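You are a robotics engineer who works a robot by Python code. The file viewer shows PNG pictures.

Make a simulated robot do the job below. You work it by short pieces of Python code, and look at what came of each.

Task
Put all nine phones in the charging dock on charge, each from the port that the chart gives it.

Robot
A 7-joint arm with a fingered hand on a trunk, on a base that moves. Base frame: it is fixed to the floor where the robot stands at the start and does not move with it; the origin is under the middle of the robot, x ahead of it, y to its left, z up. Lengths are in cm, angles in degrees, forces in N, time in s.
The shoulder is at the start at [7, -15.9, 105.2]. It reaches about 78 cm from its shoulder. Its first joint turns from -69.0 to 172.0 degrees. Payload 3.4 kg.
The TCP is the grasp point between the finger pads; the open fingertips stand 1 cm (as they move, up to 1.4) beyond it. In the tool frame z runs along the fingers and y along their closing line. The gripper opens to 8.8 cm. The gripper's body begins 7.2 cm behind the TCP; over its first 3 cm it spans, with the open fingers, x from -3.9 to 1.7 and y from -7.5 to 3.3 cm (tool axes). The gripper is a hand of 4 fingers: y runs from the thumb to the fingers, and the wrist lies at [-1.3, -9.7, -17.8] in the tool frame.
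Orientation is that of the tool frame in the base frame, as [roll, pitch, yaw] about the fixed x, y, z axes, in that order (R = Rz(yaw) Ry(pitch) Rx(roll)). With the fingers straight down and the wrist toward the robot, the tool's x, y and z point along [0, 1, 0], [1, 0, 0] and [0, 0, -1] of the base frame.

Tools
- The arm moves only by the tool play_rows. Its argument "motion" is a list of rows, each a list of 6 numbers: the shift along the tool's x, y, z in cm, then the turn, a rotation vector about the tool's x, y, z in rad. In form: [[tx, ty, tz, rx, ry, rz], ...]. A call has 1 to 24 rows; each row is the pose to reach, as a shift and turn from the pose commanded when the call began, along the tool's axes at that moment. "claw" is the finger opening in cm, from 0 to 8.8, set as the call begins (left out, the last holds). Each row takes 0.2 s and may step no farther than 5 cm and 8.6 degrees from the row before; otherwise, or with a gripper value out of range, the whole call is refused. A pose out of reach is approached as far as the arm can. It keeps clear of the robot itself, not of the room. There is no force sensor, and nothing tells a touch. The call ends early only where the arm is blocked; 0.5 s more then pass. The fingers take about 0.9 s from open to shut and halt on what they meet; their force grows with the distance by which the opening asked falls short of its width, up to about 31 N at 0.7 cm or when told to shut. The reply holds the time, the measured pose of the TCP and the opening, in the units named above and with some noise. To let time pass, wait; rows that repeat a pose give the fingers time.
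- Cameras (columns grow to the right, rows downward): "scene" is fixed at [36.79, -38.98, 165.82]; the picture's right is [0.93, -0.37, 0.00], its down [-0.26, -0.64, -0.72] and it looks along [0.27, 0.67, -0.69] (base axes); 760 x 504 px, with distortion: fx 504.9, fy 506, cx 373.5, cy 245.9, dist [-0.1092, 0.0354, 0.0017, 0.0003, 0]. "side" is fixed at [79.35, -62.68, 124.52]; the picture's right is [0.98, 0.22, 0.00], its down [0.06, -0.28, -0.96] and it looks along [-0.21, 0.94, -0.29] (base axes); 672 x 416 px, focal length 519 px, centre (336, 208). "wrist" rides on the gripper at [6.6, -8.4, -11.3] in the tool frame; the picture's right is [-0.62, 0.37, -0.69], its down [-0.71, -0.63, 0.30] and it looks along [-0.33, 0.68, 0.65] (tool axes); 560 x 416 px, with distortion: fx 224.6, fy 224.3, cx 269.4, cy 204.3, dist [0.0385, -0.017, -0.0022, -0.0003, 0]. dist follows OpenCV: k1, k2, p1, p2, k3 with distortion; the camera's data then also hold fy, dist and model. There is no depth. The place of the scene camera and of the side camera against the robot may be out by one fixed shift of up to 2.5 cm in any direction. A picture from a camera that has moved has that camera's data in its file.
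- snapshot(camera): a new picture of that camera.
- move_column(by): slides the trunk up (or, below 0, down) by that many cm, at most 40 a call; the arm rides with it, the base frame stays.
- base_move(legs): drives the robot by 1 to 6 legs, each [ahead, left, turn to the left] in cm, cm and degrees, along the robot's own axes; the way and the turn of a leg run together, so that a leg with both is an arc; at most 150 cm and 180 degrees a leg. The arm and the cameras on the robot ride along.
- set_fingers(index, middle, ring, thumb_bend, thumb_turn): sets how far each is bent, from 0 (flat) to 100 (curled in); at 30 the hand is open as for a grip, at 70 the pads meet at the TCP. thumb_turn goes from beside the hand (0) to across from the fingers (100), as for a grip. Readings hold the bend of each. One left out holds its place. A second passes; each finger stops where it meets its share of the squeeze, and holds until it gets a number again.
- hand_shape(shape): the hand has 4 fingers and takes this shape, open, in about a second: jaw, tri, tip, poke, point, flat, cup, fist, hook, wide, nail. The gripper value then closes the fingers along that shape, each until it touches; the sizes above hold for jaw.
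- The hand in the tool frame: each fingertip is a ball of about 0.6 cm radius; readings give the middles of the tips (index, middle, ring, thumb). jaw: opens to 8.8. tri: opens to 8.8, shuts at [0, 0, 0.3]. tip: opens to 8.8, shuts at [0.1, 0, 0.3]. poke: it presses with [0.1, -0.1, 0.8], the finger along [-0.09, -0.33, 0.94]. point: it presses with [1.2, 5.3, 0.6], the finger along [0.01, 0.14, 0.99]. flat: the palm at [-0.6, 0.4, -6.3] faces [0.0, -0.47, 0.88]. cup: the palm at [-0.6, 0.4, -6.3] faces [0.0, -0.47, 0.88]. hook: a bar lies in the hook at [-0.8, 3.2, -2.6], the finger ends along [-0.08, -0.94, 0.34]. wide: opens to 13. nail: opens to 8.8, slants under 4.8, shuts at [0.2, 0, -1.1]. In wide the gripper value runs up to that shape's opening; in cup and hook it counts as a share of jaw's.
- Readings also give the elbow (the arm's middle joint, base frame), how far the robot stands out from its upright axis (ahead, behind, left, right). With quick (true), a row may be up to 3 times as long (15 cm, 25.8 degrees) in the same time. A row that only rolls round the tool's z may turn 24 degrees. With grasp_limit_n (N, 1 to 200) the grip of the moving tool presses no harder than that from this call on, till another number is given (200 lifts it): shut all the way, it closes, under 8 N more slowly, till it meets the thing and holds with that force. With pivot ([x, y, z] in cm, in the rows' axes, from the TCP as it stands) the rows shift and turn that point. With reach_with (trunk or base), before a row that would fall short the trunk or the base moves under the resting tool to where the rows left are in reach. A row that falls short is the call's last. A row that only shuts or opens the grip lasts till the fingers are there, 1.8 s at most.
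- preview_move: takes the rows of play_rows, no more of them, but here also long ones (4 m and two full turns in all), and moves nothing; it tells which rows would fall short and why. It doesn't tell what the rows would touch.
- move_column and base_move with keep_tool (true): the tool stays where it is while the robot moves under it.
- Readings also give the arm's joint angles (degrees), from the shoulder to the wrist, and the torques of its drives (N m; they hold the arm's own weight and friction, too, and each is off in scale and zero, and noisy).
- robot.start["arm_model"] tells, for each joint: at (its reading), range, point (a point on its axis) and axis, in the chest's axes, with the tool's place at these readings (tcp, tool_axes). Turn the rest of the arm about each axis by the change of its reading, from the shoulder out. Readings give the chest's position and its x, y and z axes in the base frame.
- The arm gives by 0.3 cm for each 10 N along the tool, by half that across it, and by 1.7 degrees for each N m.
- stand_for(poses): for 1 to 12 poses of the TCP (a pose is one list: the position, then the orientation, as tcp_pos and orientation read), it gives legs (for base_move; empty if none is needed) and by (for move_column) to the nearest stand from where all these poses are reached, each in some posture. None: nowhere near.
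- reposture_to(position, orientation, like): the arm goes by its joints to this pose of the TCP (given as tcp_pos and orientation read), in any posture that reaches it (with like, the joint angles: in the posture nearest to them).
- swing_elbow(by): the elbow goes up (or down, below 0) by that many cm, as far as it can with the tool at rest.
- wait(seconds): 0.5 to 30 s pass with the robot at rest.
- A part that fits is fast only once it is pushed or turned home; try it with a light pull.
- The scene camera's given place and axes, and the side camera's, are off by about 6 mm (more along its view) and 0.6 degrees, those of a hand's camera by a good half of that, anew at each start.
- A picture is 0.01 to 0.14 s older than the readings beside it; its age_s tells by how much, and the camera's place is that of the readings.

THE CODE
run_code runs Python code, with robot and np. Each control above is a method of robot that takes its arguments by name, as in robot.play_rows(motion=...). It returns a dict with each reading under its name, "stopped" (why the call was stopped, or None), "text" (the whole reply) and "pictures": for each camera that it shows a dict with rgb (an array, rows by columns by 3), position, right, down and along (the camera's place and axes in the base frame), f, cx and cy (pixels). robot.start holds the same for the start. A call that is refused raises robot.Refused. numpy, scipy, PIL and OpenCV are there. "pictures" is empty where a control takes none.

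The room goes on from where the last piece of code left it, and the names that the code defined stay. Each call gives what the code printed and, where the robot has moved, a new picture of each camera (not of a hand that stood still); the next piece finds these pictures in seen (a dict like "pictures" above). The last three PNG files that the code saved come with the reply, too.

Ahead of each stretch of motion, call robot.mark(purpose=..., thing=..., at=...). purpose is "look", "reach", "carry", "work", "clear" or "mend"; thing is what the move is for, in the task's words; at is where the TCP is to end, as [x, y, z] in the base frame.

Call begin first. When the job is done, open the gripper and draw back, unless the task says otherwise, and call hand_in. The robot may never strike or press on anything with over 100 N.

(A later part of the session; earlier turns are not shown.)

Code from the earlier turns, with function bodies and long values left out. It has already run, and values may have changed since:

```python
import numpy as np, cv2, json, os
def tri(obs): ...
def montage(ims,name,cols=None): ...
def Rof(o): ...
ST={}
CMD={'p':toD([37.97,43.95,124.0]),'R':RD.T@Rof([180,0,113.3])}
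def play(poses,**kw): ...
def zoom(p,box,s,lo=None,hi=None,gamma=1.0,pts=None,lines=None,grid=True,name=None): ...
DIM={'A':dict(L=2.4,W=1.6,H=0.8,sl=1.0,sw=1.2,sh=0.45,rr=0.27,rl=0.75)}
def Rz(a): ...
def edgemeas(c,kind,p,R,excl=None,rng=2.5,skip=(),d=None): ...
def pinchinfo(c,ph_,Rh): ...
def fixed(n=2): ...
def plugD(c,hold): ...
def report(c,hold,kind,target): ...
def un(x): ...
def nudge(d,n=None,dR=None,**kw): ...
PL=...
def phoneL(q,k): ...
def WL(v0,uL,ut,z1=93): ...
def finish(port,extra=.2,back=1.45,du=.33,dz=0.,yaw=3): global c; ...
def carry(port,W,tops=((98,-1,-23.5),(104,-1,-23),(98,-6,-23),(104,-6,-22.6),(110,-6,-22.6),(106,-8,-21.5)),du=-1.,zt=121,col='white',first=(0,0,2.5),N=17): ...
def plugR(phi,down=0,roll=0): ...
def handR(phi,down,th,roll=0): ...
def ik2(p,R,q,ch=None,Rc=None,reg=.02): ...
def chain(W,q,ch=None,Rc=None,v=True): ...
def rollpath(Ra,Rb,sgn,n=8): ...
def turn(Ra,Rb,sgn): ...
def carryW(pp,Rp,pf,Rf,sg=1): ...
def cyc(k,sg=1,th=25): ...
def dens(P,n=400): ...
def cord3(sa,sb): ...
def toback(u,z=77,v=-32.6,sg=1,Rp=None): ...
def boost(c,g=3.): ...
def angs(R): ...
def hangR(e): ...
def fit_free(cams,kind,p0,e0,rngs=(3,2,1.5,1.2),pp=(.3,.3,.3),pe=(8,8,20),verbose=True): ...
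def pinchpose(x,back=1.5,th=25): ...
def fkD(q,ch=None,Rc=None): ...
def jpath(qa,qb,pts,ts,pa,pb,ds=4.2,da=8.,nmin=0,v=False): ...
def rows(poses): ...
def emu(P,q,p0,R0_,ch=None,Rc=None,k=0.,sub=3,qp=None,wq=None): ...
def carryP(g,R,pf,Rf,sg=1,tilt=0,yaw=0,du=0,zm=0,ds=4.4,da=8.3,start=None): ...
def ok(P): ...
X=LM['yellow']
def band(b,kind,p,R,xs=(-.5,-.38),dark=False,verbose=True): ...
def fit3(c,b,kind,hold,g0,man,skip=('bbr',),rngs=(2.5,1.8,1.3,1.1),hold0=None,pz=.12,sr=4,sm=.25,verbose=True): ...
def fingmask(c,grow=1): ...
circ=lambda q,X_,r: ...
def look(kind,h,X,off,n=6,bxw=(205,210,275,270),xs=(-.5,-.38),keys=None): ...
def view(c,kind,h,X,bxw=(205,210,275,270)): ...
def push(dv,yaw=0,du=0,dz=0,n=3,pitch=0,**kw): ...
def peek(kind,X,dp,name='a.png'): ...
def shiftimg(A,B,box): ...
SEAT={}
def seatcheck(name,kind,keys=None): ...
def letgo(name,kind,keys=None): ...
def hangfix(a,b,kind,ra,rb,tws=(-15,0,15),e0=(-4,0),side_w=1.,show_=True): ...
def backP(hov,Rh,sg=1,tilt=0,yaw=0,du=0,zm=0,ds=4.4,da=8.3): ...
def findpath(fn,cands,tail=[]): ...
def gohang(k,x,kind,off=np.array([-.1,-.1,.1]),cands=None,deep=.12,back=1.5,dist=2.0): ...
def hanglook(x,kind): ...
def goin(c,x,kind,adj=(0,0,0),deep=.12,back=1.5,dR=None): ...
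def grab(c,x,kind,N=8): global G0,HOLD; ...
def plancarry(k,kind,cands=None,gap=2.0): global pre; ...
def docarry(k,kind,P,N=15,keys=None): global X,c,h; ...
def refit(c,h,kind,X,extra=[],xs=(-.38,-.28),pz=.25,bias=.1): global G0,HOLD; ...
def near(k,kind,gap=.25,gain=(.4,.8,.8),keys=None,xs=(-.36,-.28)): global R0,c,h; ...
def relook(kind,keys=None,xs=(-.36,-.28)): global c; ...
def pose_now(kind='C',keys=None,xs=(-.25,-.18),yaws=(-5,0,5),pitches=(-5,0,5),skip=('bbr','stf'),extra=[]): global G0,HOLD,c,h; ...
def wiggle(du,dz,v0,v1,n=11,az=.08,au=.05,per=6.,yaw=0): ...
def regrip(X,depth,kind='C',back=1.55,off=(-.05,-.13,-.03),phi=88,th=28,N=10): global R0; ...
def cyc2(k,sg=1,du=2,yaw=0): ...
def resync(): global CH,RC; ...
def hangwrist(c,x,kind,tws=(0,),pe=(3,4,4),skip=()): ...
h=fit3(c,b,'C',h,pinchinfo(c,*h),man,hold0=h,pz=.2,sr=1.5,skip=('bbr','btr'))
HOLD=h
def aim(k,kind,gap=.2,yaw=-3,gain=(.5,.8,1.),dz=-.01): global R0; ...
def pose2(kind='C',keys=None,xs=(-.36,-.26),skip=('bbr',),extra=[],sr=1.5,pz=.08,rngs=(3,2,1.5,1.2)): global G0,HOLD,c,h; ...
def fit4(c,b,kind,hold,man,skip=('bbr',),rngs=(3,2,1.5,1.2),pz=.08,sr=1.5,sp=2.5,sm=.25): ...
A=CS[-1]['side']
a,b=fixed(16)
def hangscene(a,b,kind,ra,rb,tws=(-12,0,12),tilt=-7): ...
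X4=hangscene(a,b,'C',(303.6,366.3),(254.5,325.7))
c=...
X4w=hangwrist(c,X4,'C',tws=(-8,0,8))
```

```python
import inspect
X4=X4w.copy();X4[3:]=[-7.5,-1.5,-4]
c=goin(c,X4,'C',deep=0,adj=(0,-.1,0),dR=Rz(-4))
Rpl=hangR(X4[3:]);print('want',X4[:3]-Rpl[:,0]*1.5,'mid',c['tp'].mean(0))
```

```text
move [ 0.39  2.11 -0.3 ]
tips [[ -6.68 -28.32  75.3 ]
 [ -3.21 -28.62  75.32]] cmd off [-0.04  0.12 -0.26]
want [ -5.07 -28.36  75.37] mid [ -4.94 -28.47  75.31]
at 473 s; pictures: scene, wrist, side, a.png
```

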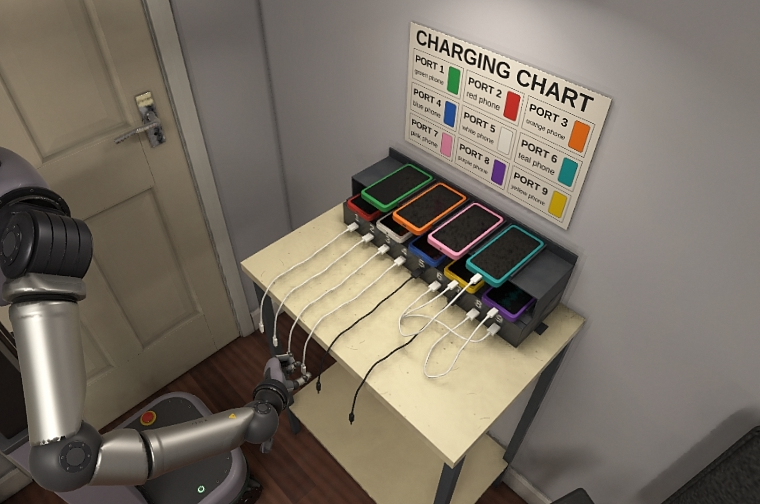

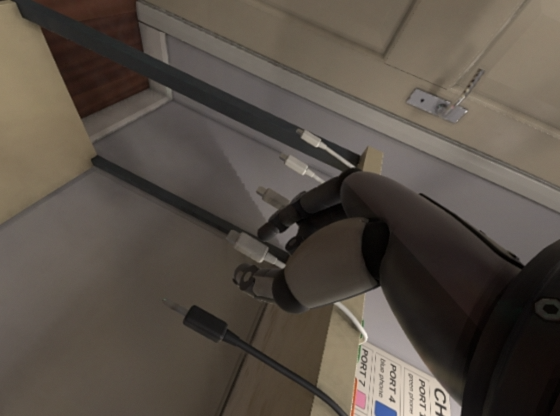

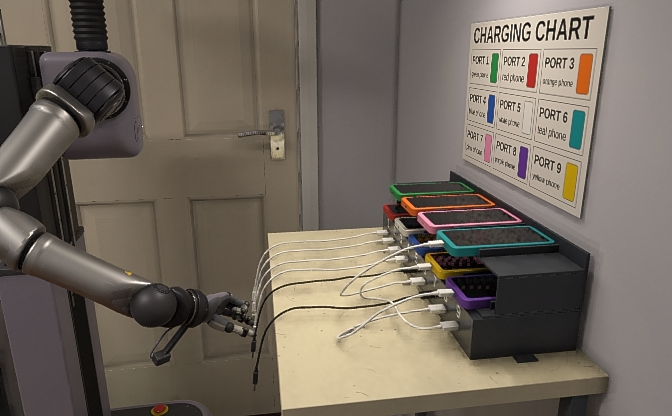

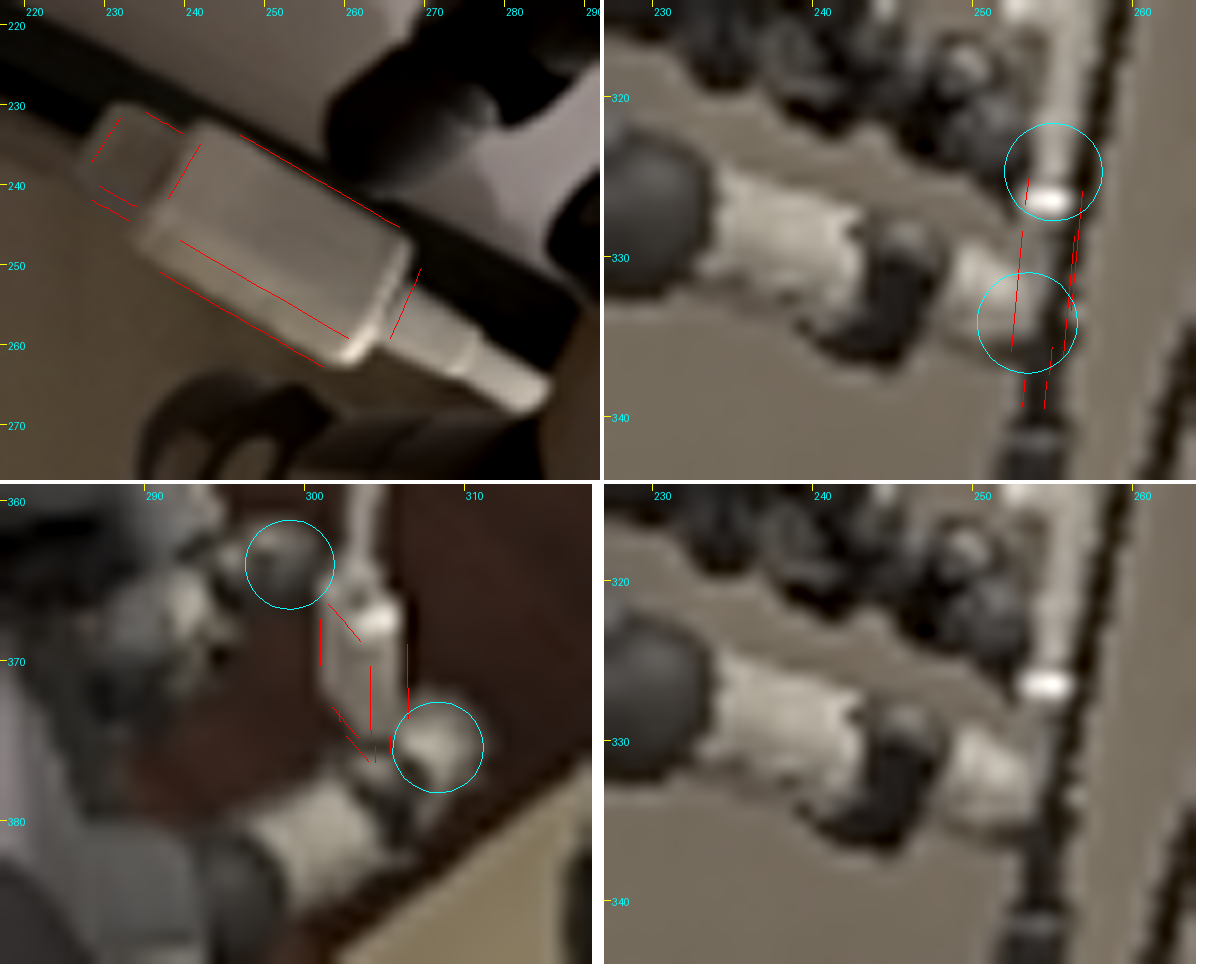

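```python
x=hangwrist(c,X4,'C',tws=(-4,0,4));print(x);Rpl=hangR(x[3:]);print('want',x[:3]-Rpl[:,0]*1.5,'mid',c['tp'].mean(0), (c['tp']-x[:3])@Rpl)
```

```text
hang [ -5.1  -28.56  73.76  -7.61  -0.83 -19.52] +- [0.03 0.05 0.02 2.26 1.82 1.45] score 11.1 of [14]
hang [ -5.04 -28.56  73.78 -12.09  -0.54  25.71] +- [0.01 0.03 0.01 0.16 0.56 0.01] score 10.7 of [13]
hang [ -5.03 -28.58  73.77 -12.62  -0.71  25.7 ] +- [0.01 0.03 0.01 0.16 0.58 0.02] score 10.8 of [13]
[ -5.1  -28.56  73.76  -7.61  -0.83 -19.52]
want [ -5.08 -28.36  75.25] mid [ -4.94 -28.47  75.31] [[-1.54 -1.51  0.5 ]
 [-1.55  1.86 -0.37]]
at 473 s; pictures: b.png
```

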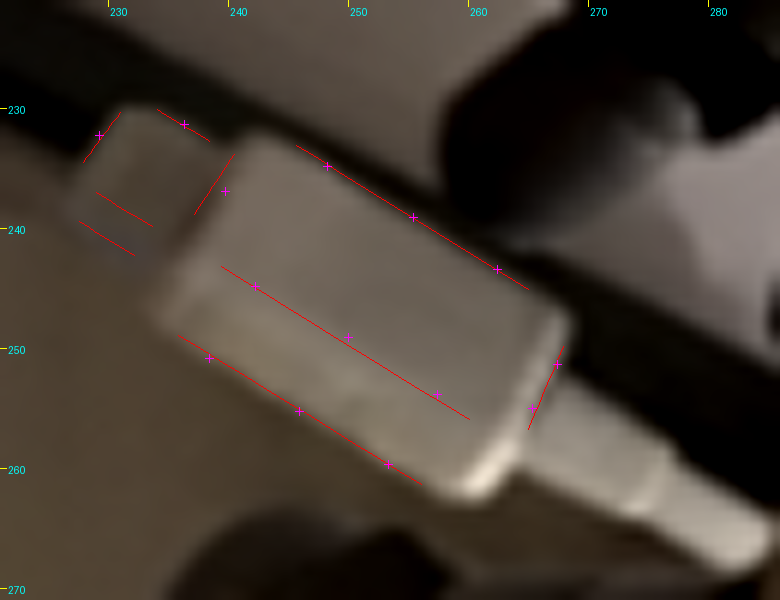

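```python
X4[:3]=[-5.07,-28.55,73.78]
nudge([-.08,.09,-.04]);c=grab(c,X4,'C',N=9)
```

```text
t 475.4 tcpD [ -5.14 -28.41  75.48] ori [180.0, 58.2, -162.4] open 0.9 stopped None 
 q [135.4, 136.8, 16.0, 96.0, 134.1, 39.4, 4.6] tau [0.16, -5.55, 3.71, 2.1, 0.3, 0.16, -0.16] 
 tips [[0.08, 0.84, 0.25], [-0.88, -0.28, -4.54], [-2.14, -0.61, -5.12], [0.06, -1.02, 0.26]] bend [66.0, 97.0, 99.0, 66.0, 100.0] elbow [ -1.32 -68.09 101.82] chest [-0.94, 33.6, 117.78]
tips [[ -5.94 -28.29  75.23]
 [ -4.08 -28.4   75.23]] cmd off [-0.07  0.16 -0.22]
[[-1.49 -0.84 -0.01]
 [-1.44  1.02 -0.03]]
at 475 s; pictures: scene, wrist, side, a.png
```

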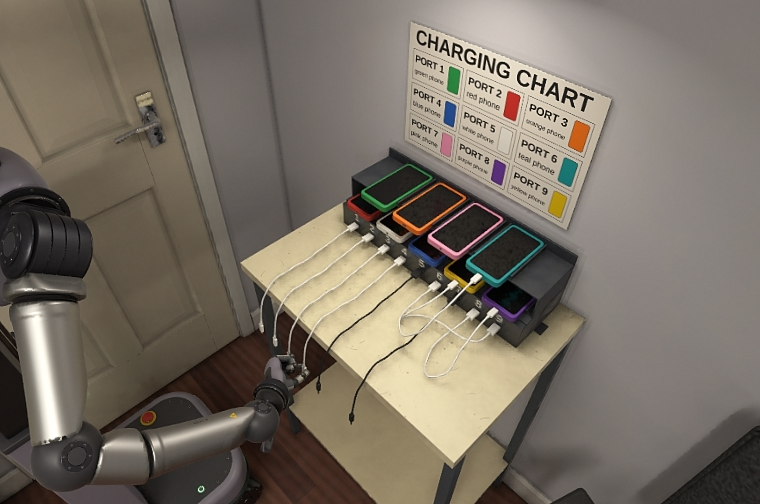

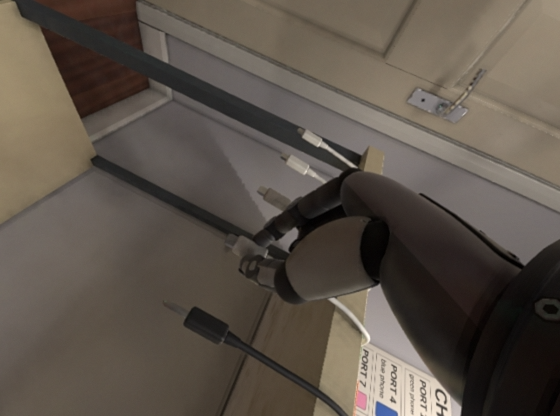

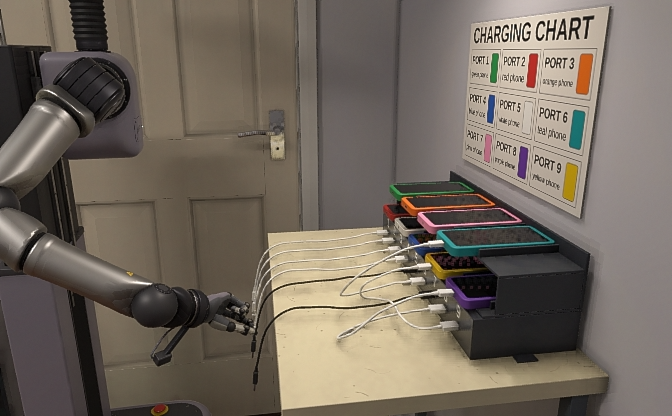

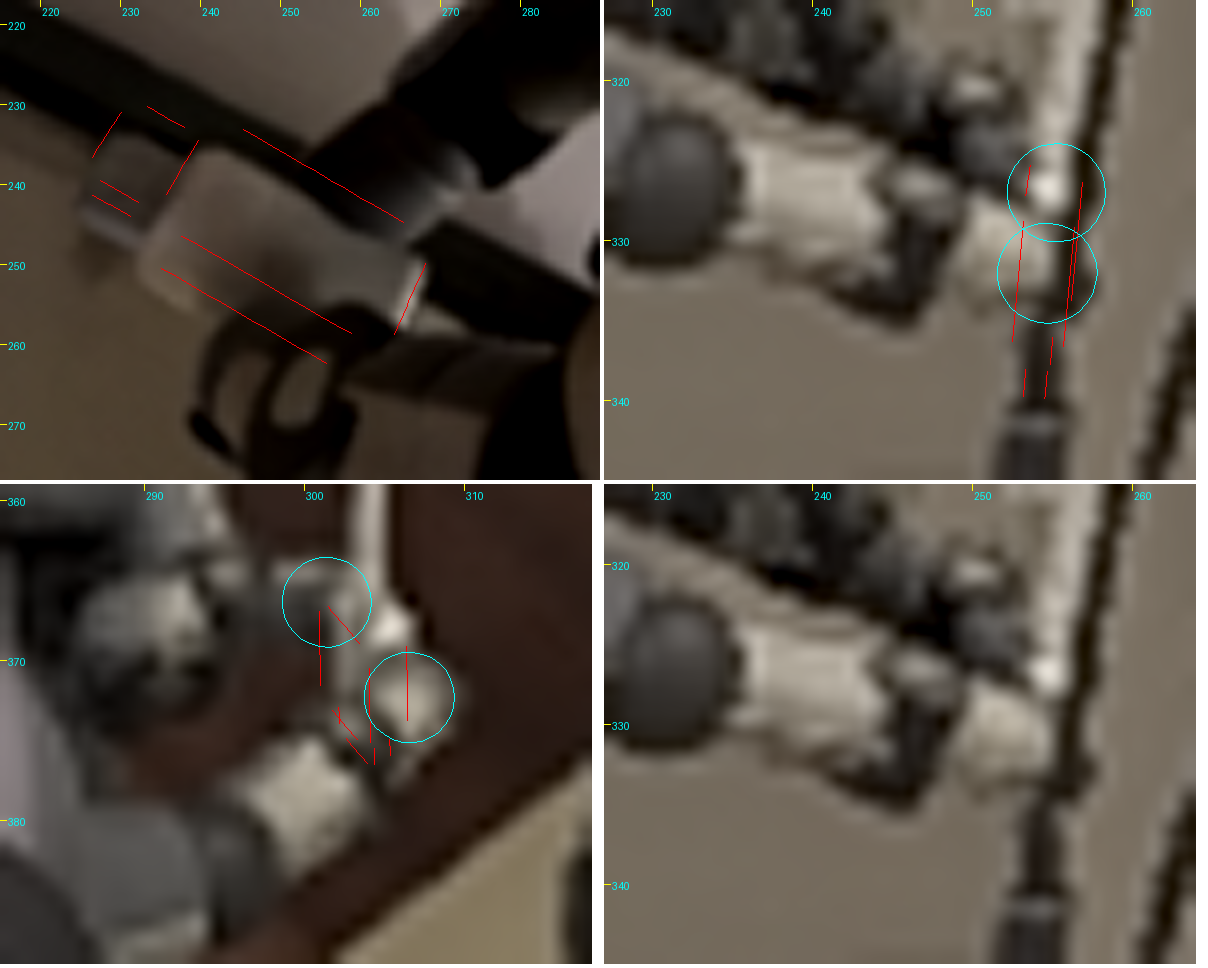

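```python
HOLD=(HOLD[0]+HOLD[1][:,1]*.09,HOLD[1]);G0=pinchinfo(c,*HOLD);print(G0)
P=plancarry(4,'C')
if P: print(np.array([p for p,R in P]))
```

```text
[[-1.49 -0.93 -0.01]
 [-1.44  0.93 -0.03]]
(1, 0, 0, 1) 23 OK
[[ -5.04 -29.29  79.6 ]
 [ -5.04 -29.44  81.1 ]
 [ -5.04 -29.54  82.06]
 [ -5.04 -29.59  82.9 ]
 [ -5.04 -29.59  83.97]
 [ -5.   -29.49  85.2 ]
 [ -4.93 -29.3   86.45]
 [ -4.84 -29.04  87.69]
 [ -4.72 -28.72  88.83]
 [ -4.58 -28.35  89.85]
 [ -4.33 -27.71  90.89]
 [ -3.97 -26.79  91.92]
 [ -3.54 -25.68  92.85]
 [ -3.06 -24.46  93.57]
 [ -2.58 -23.2   93.97]
 [ -2.02 -21.96  94.11]
 [ -1.27 -20.67  94.23]
 [ -0.48 -19.23  94.32]
 [  0.22 -17.57  94.39]
 [  0.68 -15.58  94.42]
 [  0.77 -13.1   94.37]
 [  0.54  -9.22  93.59]
 [  0.08  -4.5   92.43]]
at 475 s; pictures: scene, wrist, side
```

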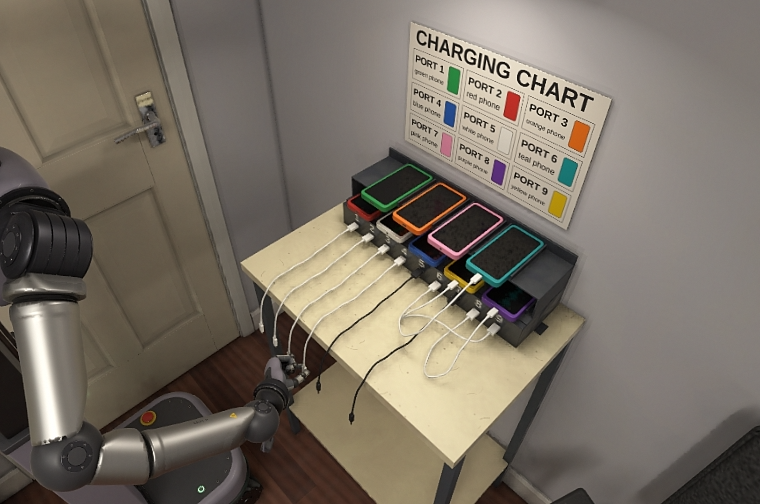

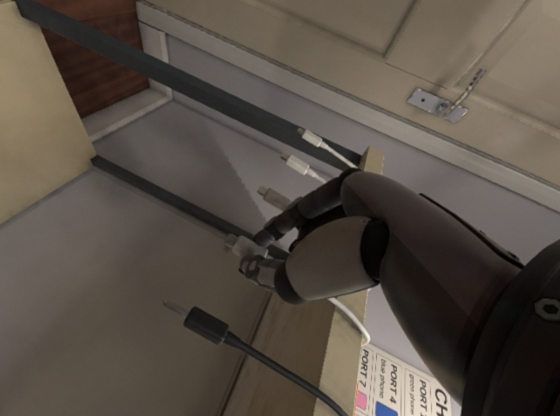

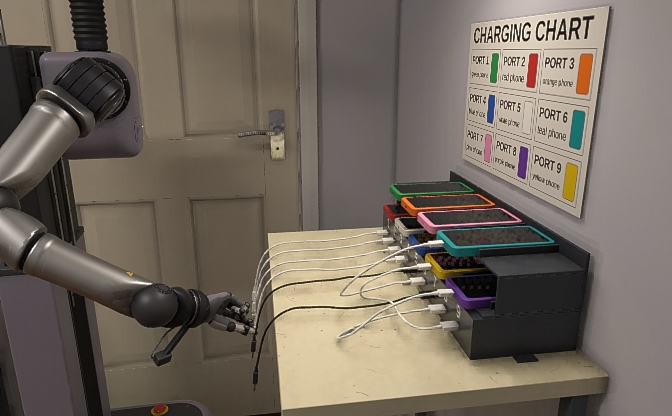

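```python
docarry(4,'C',P,N=10,keys=[3,4,2])
```

```text
t 480.6 tcpD [ 0.15 -4.43 92.44] ori [179.9, -24.3, 19.7] open 1.01 stopped None 
 q [97.8, 56.5, 61.1, 83.8, 51.5, 74.4, -37.9] tau [12.13, -1.64, 4.76, -1.74, -0.53, 0.0, -0.12] 
 tips [[0.08, 0.84, 0.25], [-0.72, -0.16, -4.94], [-2.22, -0.27, -5.58], [0.06, -1.02, 0.26]] bend [67.0, 100.0, 100.0, 65.0, 100.0] elbow [ -0.21 -38.35 118.92] chest [-0.78, 33.7, 117.74]
loc +- [0.01 0.02 0.02] pts 0/2 edges 57/57 | tcp [ 0.07 -4.52 92.42] off [-0.01 -0.02 -0.01] [-0.11  0.06  0.02]
with plugs 12 shift [ 0.02  0.03 -0.03] +- [0.01 0.01 0.01] off [ 0.02 -0.01 -0.02]
multi score 7.8 of 10 turn from hold [-33.85 -10.6    2.81] tip [ 2.14 -0.38  0.81]
tip-target [-0.19 -2.21  0.35] roll,pitch(down+),yaw [-34.41  -8.98   5.71]
at 481 s; pictures: scene, wrist, side, a.png
```

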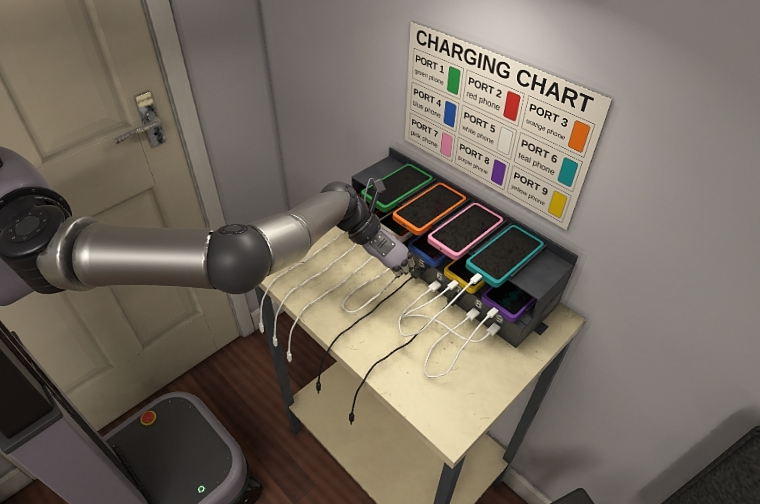

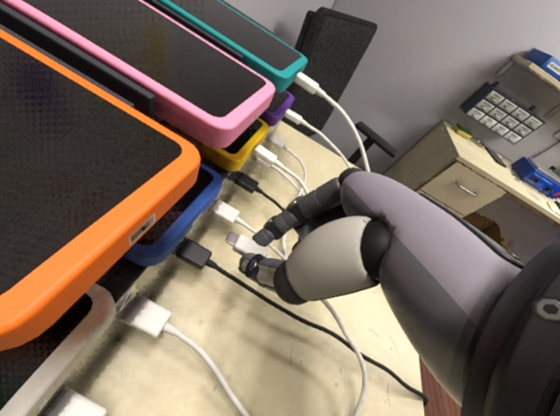

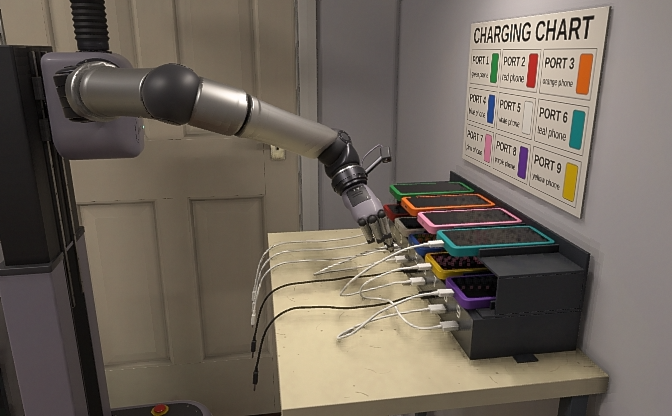

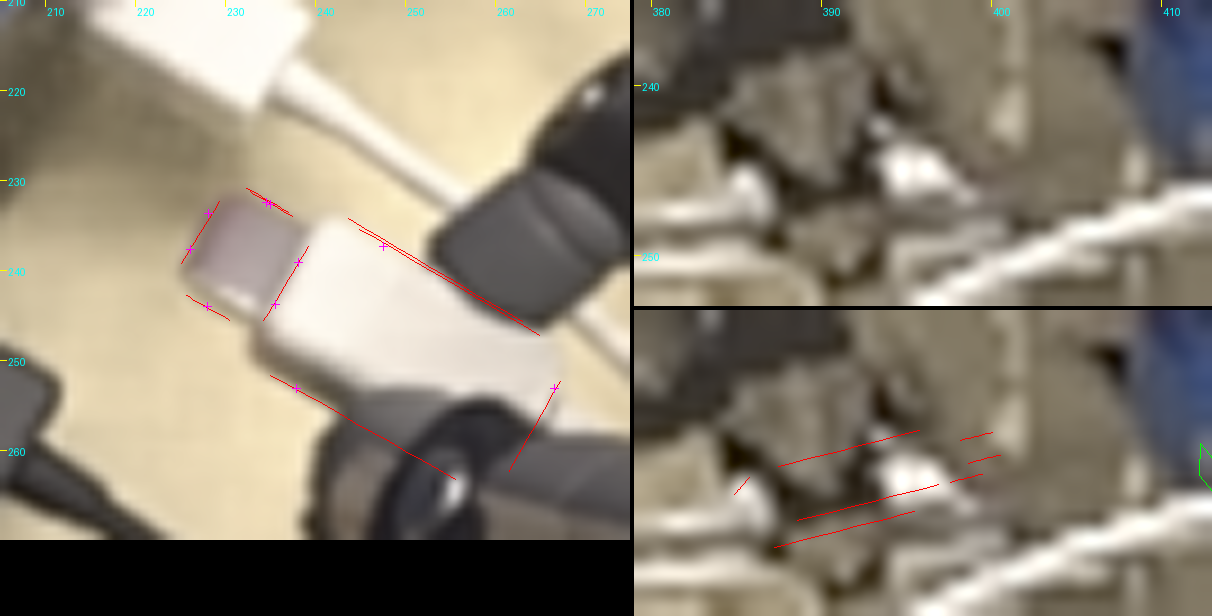

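```python
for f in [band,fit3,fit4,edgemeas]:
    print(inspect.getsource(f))
h=HOLD;report(c,h,'C',X);view(c,'C',h,X)
```

```text
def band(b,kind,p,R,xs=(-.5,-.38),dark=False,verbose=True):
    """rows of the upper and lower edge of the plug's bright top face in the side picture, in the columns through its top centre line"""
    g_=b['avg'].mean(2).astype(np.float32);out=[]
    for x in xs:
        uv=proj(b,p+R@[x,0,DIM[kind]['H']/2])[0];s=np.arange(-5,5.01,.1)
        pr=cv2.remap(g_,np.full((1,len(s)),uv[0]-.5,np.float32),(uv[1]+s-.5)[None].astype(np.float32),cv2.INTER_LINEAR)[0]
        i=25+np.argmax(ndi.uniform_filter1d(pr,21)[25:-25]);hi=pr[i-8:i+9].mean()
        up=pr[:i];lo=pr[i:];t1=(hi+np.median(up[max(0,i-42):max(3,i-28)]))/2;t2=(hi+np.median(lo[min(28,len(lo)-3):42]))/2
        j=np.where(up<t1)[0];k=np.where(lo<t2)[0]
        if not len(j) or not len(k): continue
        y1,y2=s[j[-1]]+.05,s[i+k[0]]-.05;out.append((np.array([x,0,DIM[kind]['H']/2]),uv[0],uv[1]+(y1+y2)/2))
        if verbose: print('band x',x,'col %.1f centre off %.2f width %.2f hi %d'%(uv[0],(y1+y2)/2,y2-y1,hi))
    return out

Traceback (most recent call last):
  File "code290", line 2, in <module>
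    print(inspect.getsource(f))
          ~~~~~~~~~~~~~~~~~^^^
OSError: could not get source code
at 481 s; pictures: none, as the robot has not moved
```

```python
h=HOLD;report(c,h,'C',X);view(c,'C',h,X)
```

```text
(c, b, kind, hold, g0, man, skip=('bbr',), rngs=(2.5, 1.8, 1.3, 1.1), hold0=None, pz=0.12, sr=4, sm=0.25, verbose=True)
tip-target [ 0.02 -2.21  0.02] roll,pitch(down+),yaw [-0.02  0.19 -0.03]
at 481 s; pictures: a.png
```

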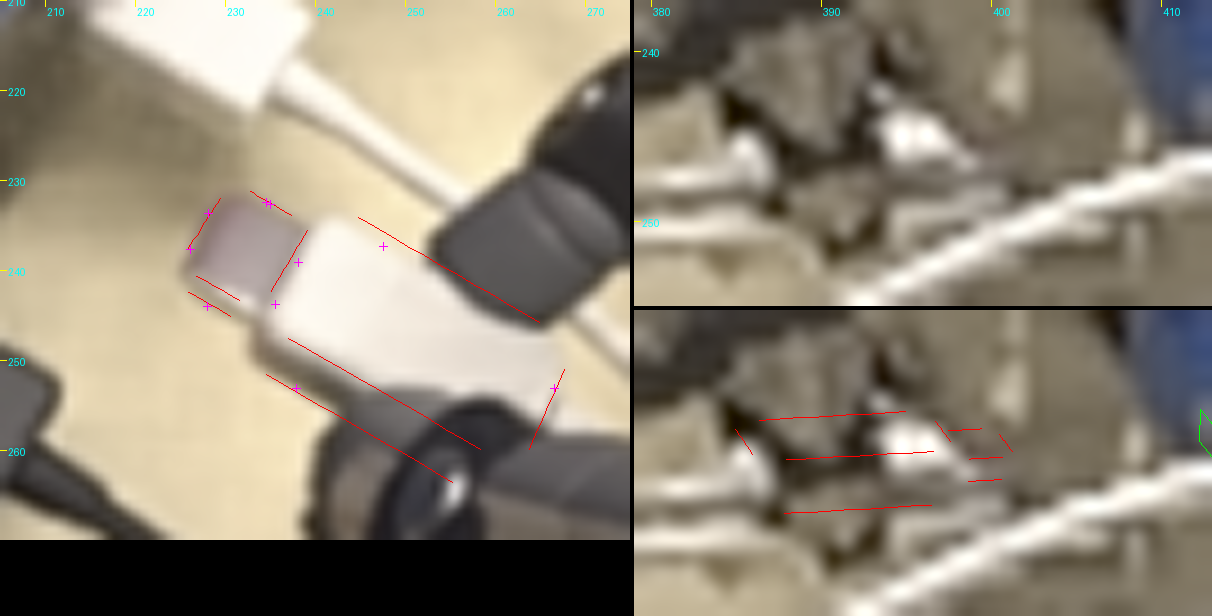

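```python
b=c['side']
man=[(p_,col,row-.2) for p_,col,row in band(b,'C',*plugD(c,h),xs=(-.36,-.26))]
man+=[(np.array([-2.1,0,.28]),385.5,246.0-.2)]
h=fit4(c,b,'C',HOLD,man,pz=.15,sr=3,sp=4);report(c,h,'C',X);print(pinchinfo(c,*h));view(c,'C',h,X)
```

```text
band x -0.36 col 395.3 centre off 0.90 width 2.70 hi 219
band x -0.26 col 395.8 centre off 1.00 width 2.50 hi 217
d [-0.03 -0.11 -0.14 -4.2  -0.92  2.32] side [ 0.01 -0.11  0.02] [('btl', 0.1), ('bbl', -0.2), ('stl', 0.0), ('sbl', 0.1), ('str', -0.1), ('btf', 0.0), ('btf', 0.2), ('btb', -0.3), ('stf', -0.5)]
tip-target [ 0.05 -2.24 -0.08] roll,pitch(down+),yaw [-4.23 -0.64  2.32]
[[-1.49 -0.82  0.06]
 [-1.37  1.03  0.17]]
at 481 s; pictures: a.png
```

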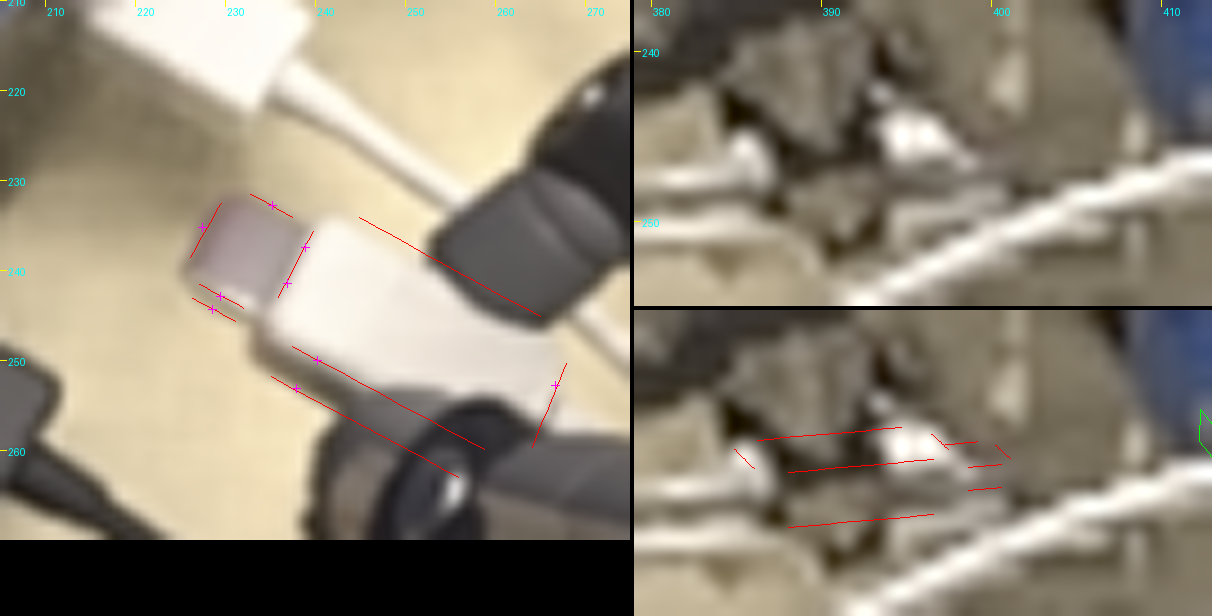

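```python
HOLD=h;G0=pinchinfo(c,*h);aim(4,'C');pose2(keys=[3,4,2])
```

```text
move [-0.25  2.05  0.09]
loc +- [0.01 0.01 0.01] pts 1/3 edges 45/45 | tcp [-0.02 -2.44 92.32] off [ 0.15  0.01 -0.2 ] [ 0.14 -0.21 -0.14]
with plugs 7 shift [-0.  0. -0.] +- [0.01 0.01 0.01] off [ 0.15  0.01 -0.2 ]
same hold: tip-target [ 0.13 -0.18 -0.18] roll,pitch(down+),yaw [-2.32 -0.45 -3.11]
band x -0.36 col 406.6 centre off -0.30 width 2.70 hi 224
band x -0.26 col 407.1 centre off -0.30 width 2.50 hi 225
d [ 0.03  0.03  0.02  0.66 -2.23  1.12] side [0.06 0.04] [('btl', -0.0), ('bbl', -0.3), ('stl', -0.0), ('sbl', -0.1), ('btr', 1.1), ('str', 0.8), ('btf', 0.1), ('btf', 0.1), ('btb', -0.0), ('stf', -0.3)]
tip-target [ 0.06 -0.15 -0.07] roll,pitch(down+),yaw [-1.69 -2.64 -1.91]
at 483 s; pictures: scene, wrist, side, a.png
```

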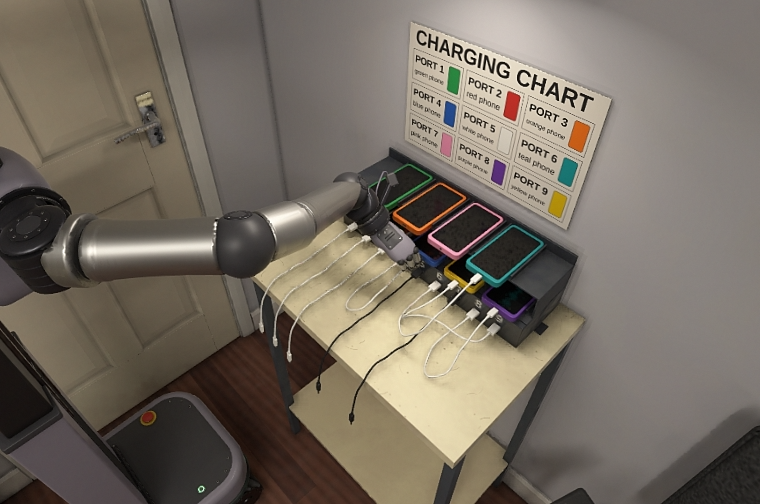

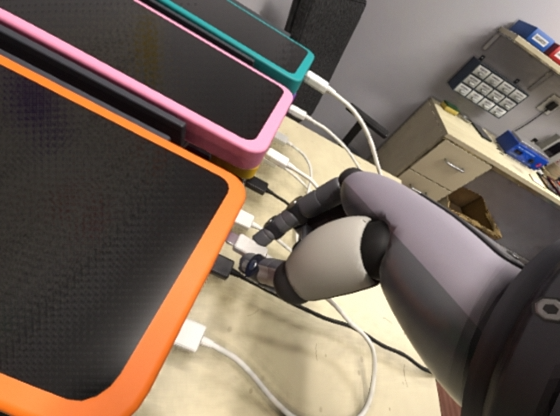

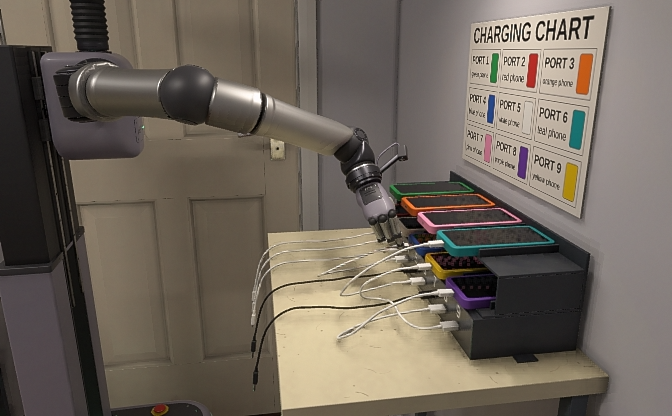

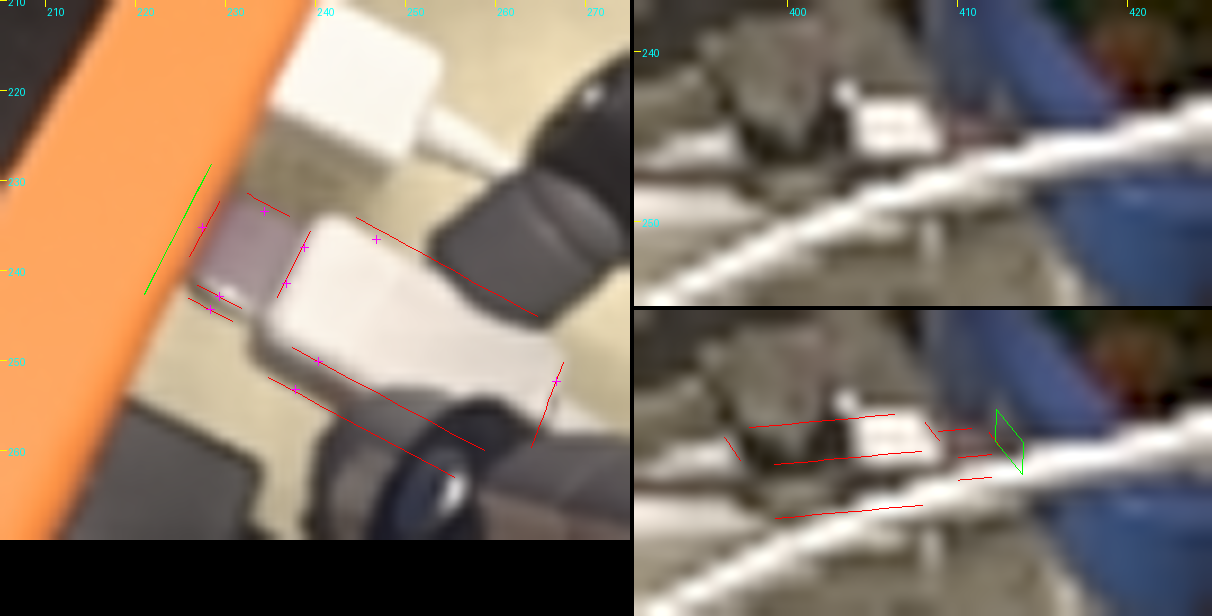

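```python
nudge([-.06,.06,.07],dR=Rz(-1));pose2(keys=[3,6])
```

```text
loc +- [0.01 0.01 0.01] pts 2/3 edges 45/45 | tcp [-0.16 -2.38 92.33] off [ 0.07  0.01 -0.26] [ 0.04 -0.16 -0.15]
with plugs 6 shift [ 0. -0.  0.] +- [0.01 0.01 0.01] off [ 0.07  0.01 -0.26]
same hold: tip-target [-0.04 -0.09 -0.07] roll,pitch(down+),yaw [-1.61 -2.57 -2.93]
band x -0.36 col 406.8 centre off 0.10 width 2.90 hi 232
band x -0.26 col 407.3 centre off -0.00 width 2.30 hi 238
d [ 0.01  0.    0.03  0.68 -0.38 -2.04] side [-0.   0.1] [('btl', -0.0), ('bbl', -0.2), ('stl', -0.1), ('sbl', -0.1), ('btr', 1.0), ('str', 0.6), ('btf', -0.1), ('btf', 0.1), ('btb', 0.0)]
tip-target [ 0.03 -0.09 -0.02] roll,pitch(down+),yaw [-0.83 -3.   -4.96]
at 483 s; pictures: scene, wrist, side, a.png
```

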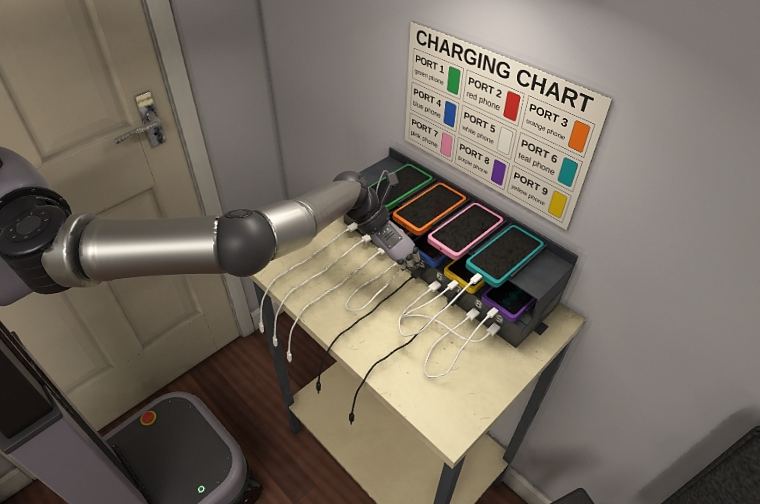

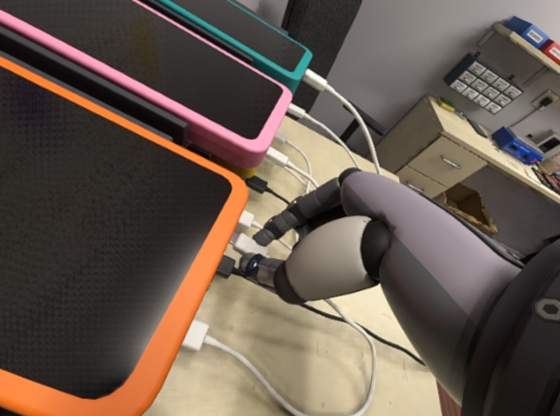

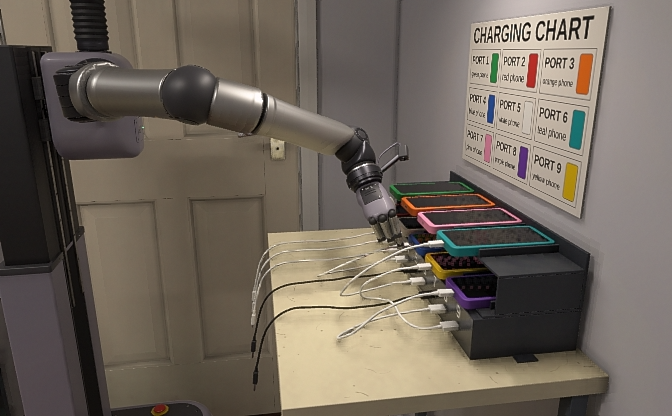

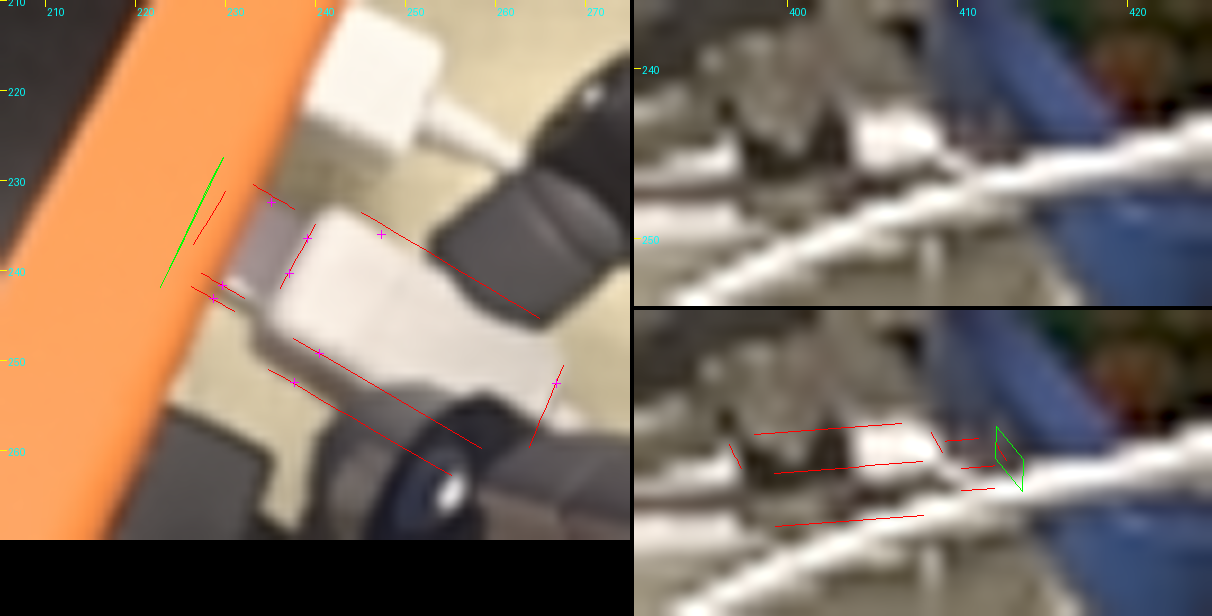

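```python
R0=dict(ST);push(.6,du=-.03,n=3);pose2(keys=[3,6],skip=('bbr','stf','str','stl','sbl'))
```

```text
F [-0.21  5.1  -0.37] adv [0.01 0.4  0.  ] open 1.0 tips [0.08, 0.84, 0.25] [0.03, -1.07, 0.19]
loc +- [0.01 0.01 0.01] pts 2/3 edges 44/44 | tcp [-0.17 -1.99 92.33] off [ 0.09 -0.2  -0.26] [ 0.   -0.08 -0.34]
with plugs 4 shift [-0.    0.01 -0.  ] +- [0.01 0.01 0.01] off [ 0.09 -0.19 -0.27]
same hold: tip-target [ 0.04  0.31 -0.03] roll,pitch(down+),yaw [-0.78 -2.96 -5.19]
band x -0.36 col 409.0 centre off -0.20 width 2.30 hi 232
band x -0.26 col 409.6 centre off 0.05 width 2.00 hi 219
d [-0.21 -0.11 -0.   -0.09 -0.31 11.16] side [ 0.16 -0.13] [('btl', 0.1), ('bbl', -0.5), ('btr', 0.2), ('btf', 0.5), ('btf', -0.1), ('btb', -0.1)]
tip-target [-0.24  0.11 -0.04] roll,pitch(down+),yaw [-1.46 -3.05  5.99]
at 484 s; pictures: scene, wrist, side, a.png
```

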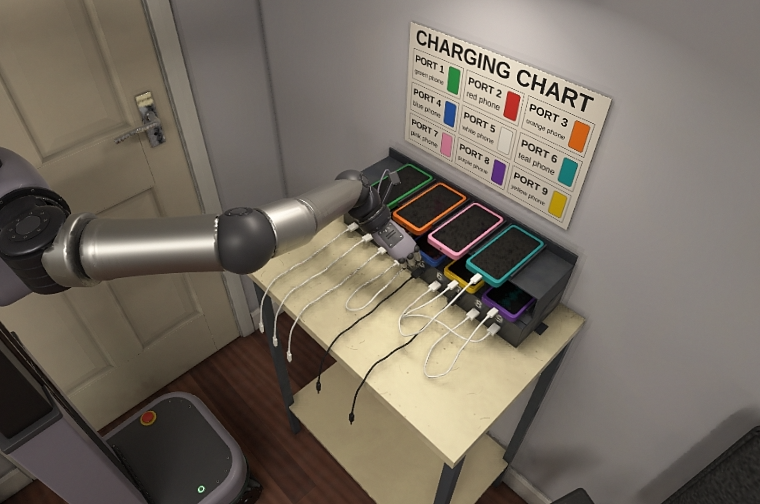

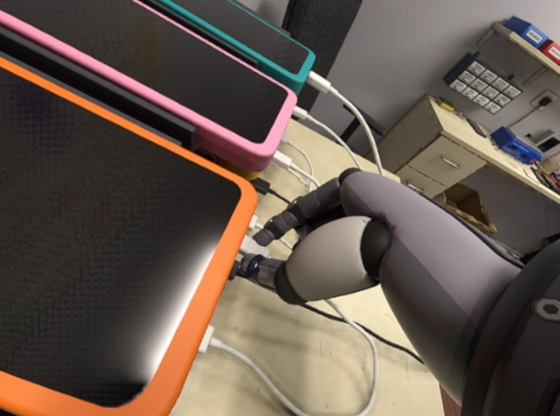

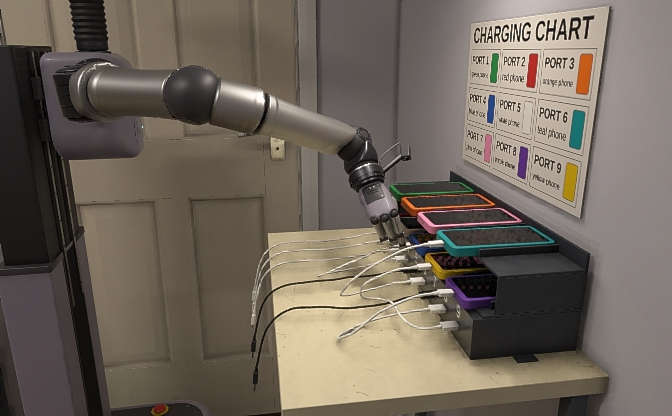

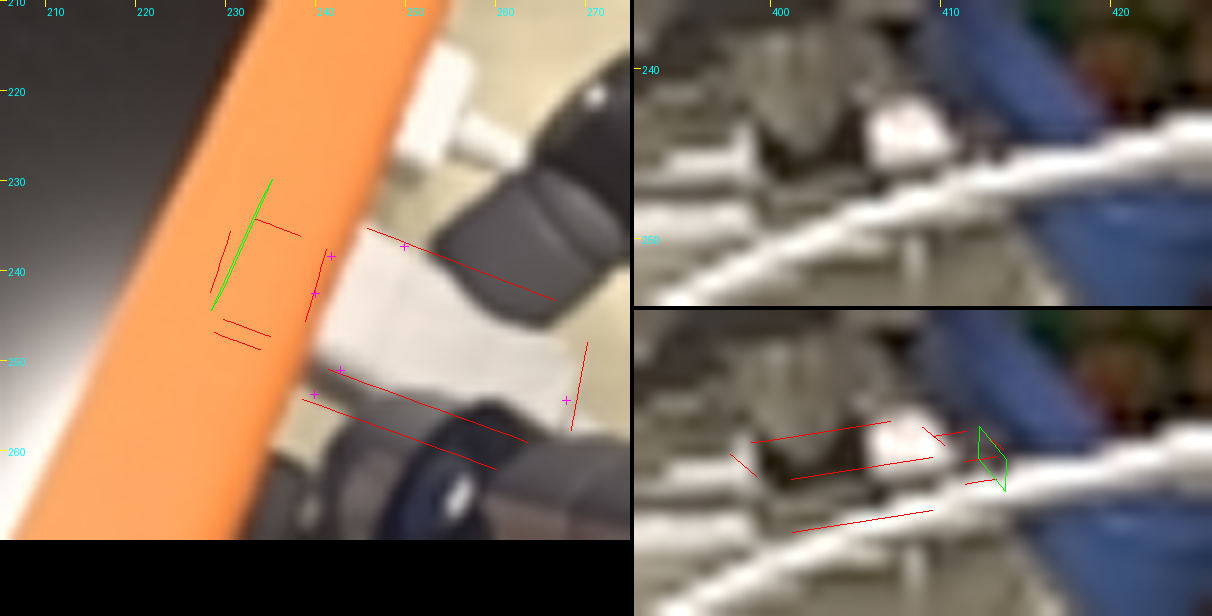

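```python
pc=np.array([-1.45,0,0.]);mid=h[0]+h[1]@pc
Rn=h[1]@Rof([0,0,-9]);h1=(mid-Rn@pc+Rn@np.array([.06,.08,0]),Rn)
b=c['side'];man=[(p_,col,row-.2) for p_,col,row in band(b,'C',*plugD(c,h1),xs=(-.4,-.3))]
h=fit4(c,b,'C',h1,man,skip=('bbr','stf','str','stl','sbl','sbr','btf'),pz=.06,sr=1.5);report(c,h,'C',X);view(c,'C',h,X);HOLD=h
```

```text
band x -0.4 col 408.1 centre off -0.30 width 2.70 hi 233
band x -0.3 col 408.7 centre off -0.35 width 2.60 hi 233
d [-0.01  0.11  0.02 -0.28 -1.59 -0.93] side [0.05 0.09] [('btl', 0.1), ('bbl', -0.5), ('btr', 0.3), ('btb', 0.0), ('btb', -0.0)]
tip-target [-0.06  0.17  0.05] roll,pitch(down+),yaw [-1.18 -4.85 -3.92]
at 484 s; pictures: a.png
```

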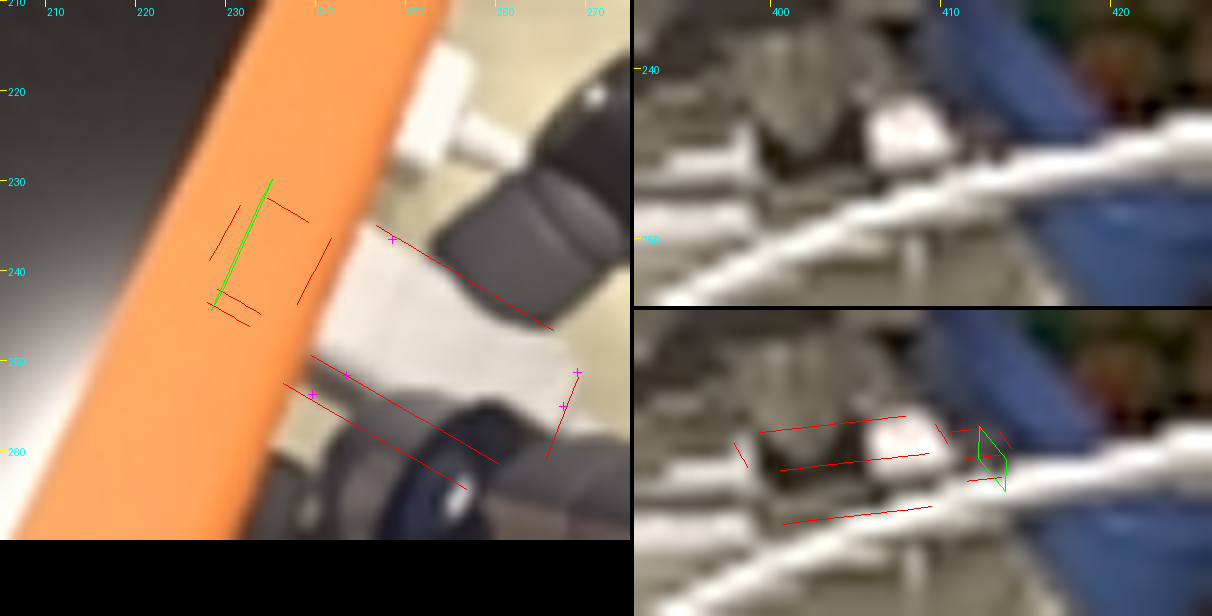

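```python
push(.42,yaw=-1,du=-.07,claw=0,grasp_limit_n=13.5);c_=peek('C',X,.3)
```

```text
F [-3.21  6.98  1.07] adv [ 0.22  0.72 -0.05] open 0.91 tips [1.18, 0.52, 0.17] [0.04, -0.78, 0.02]
at 486 s; pictures: scene, wrist, side, a.png
```

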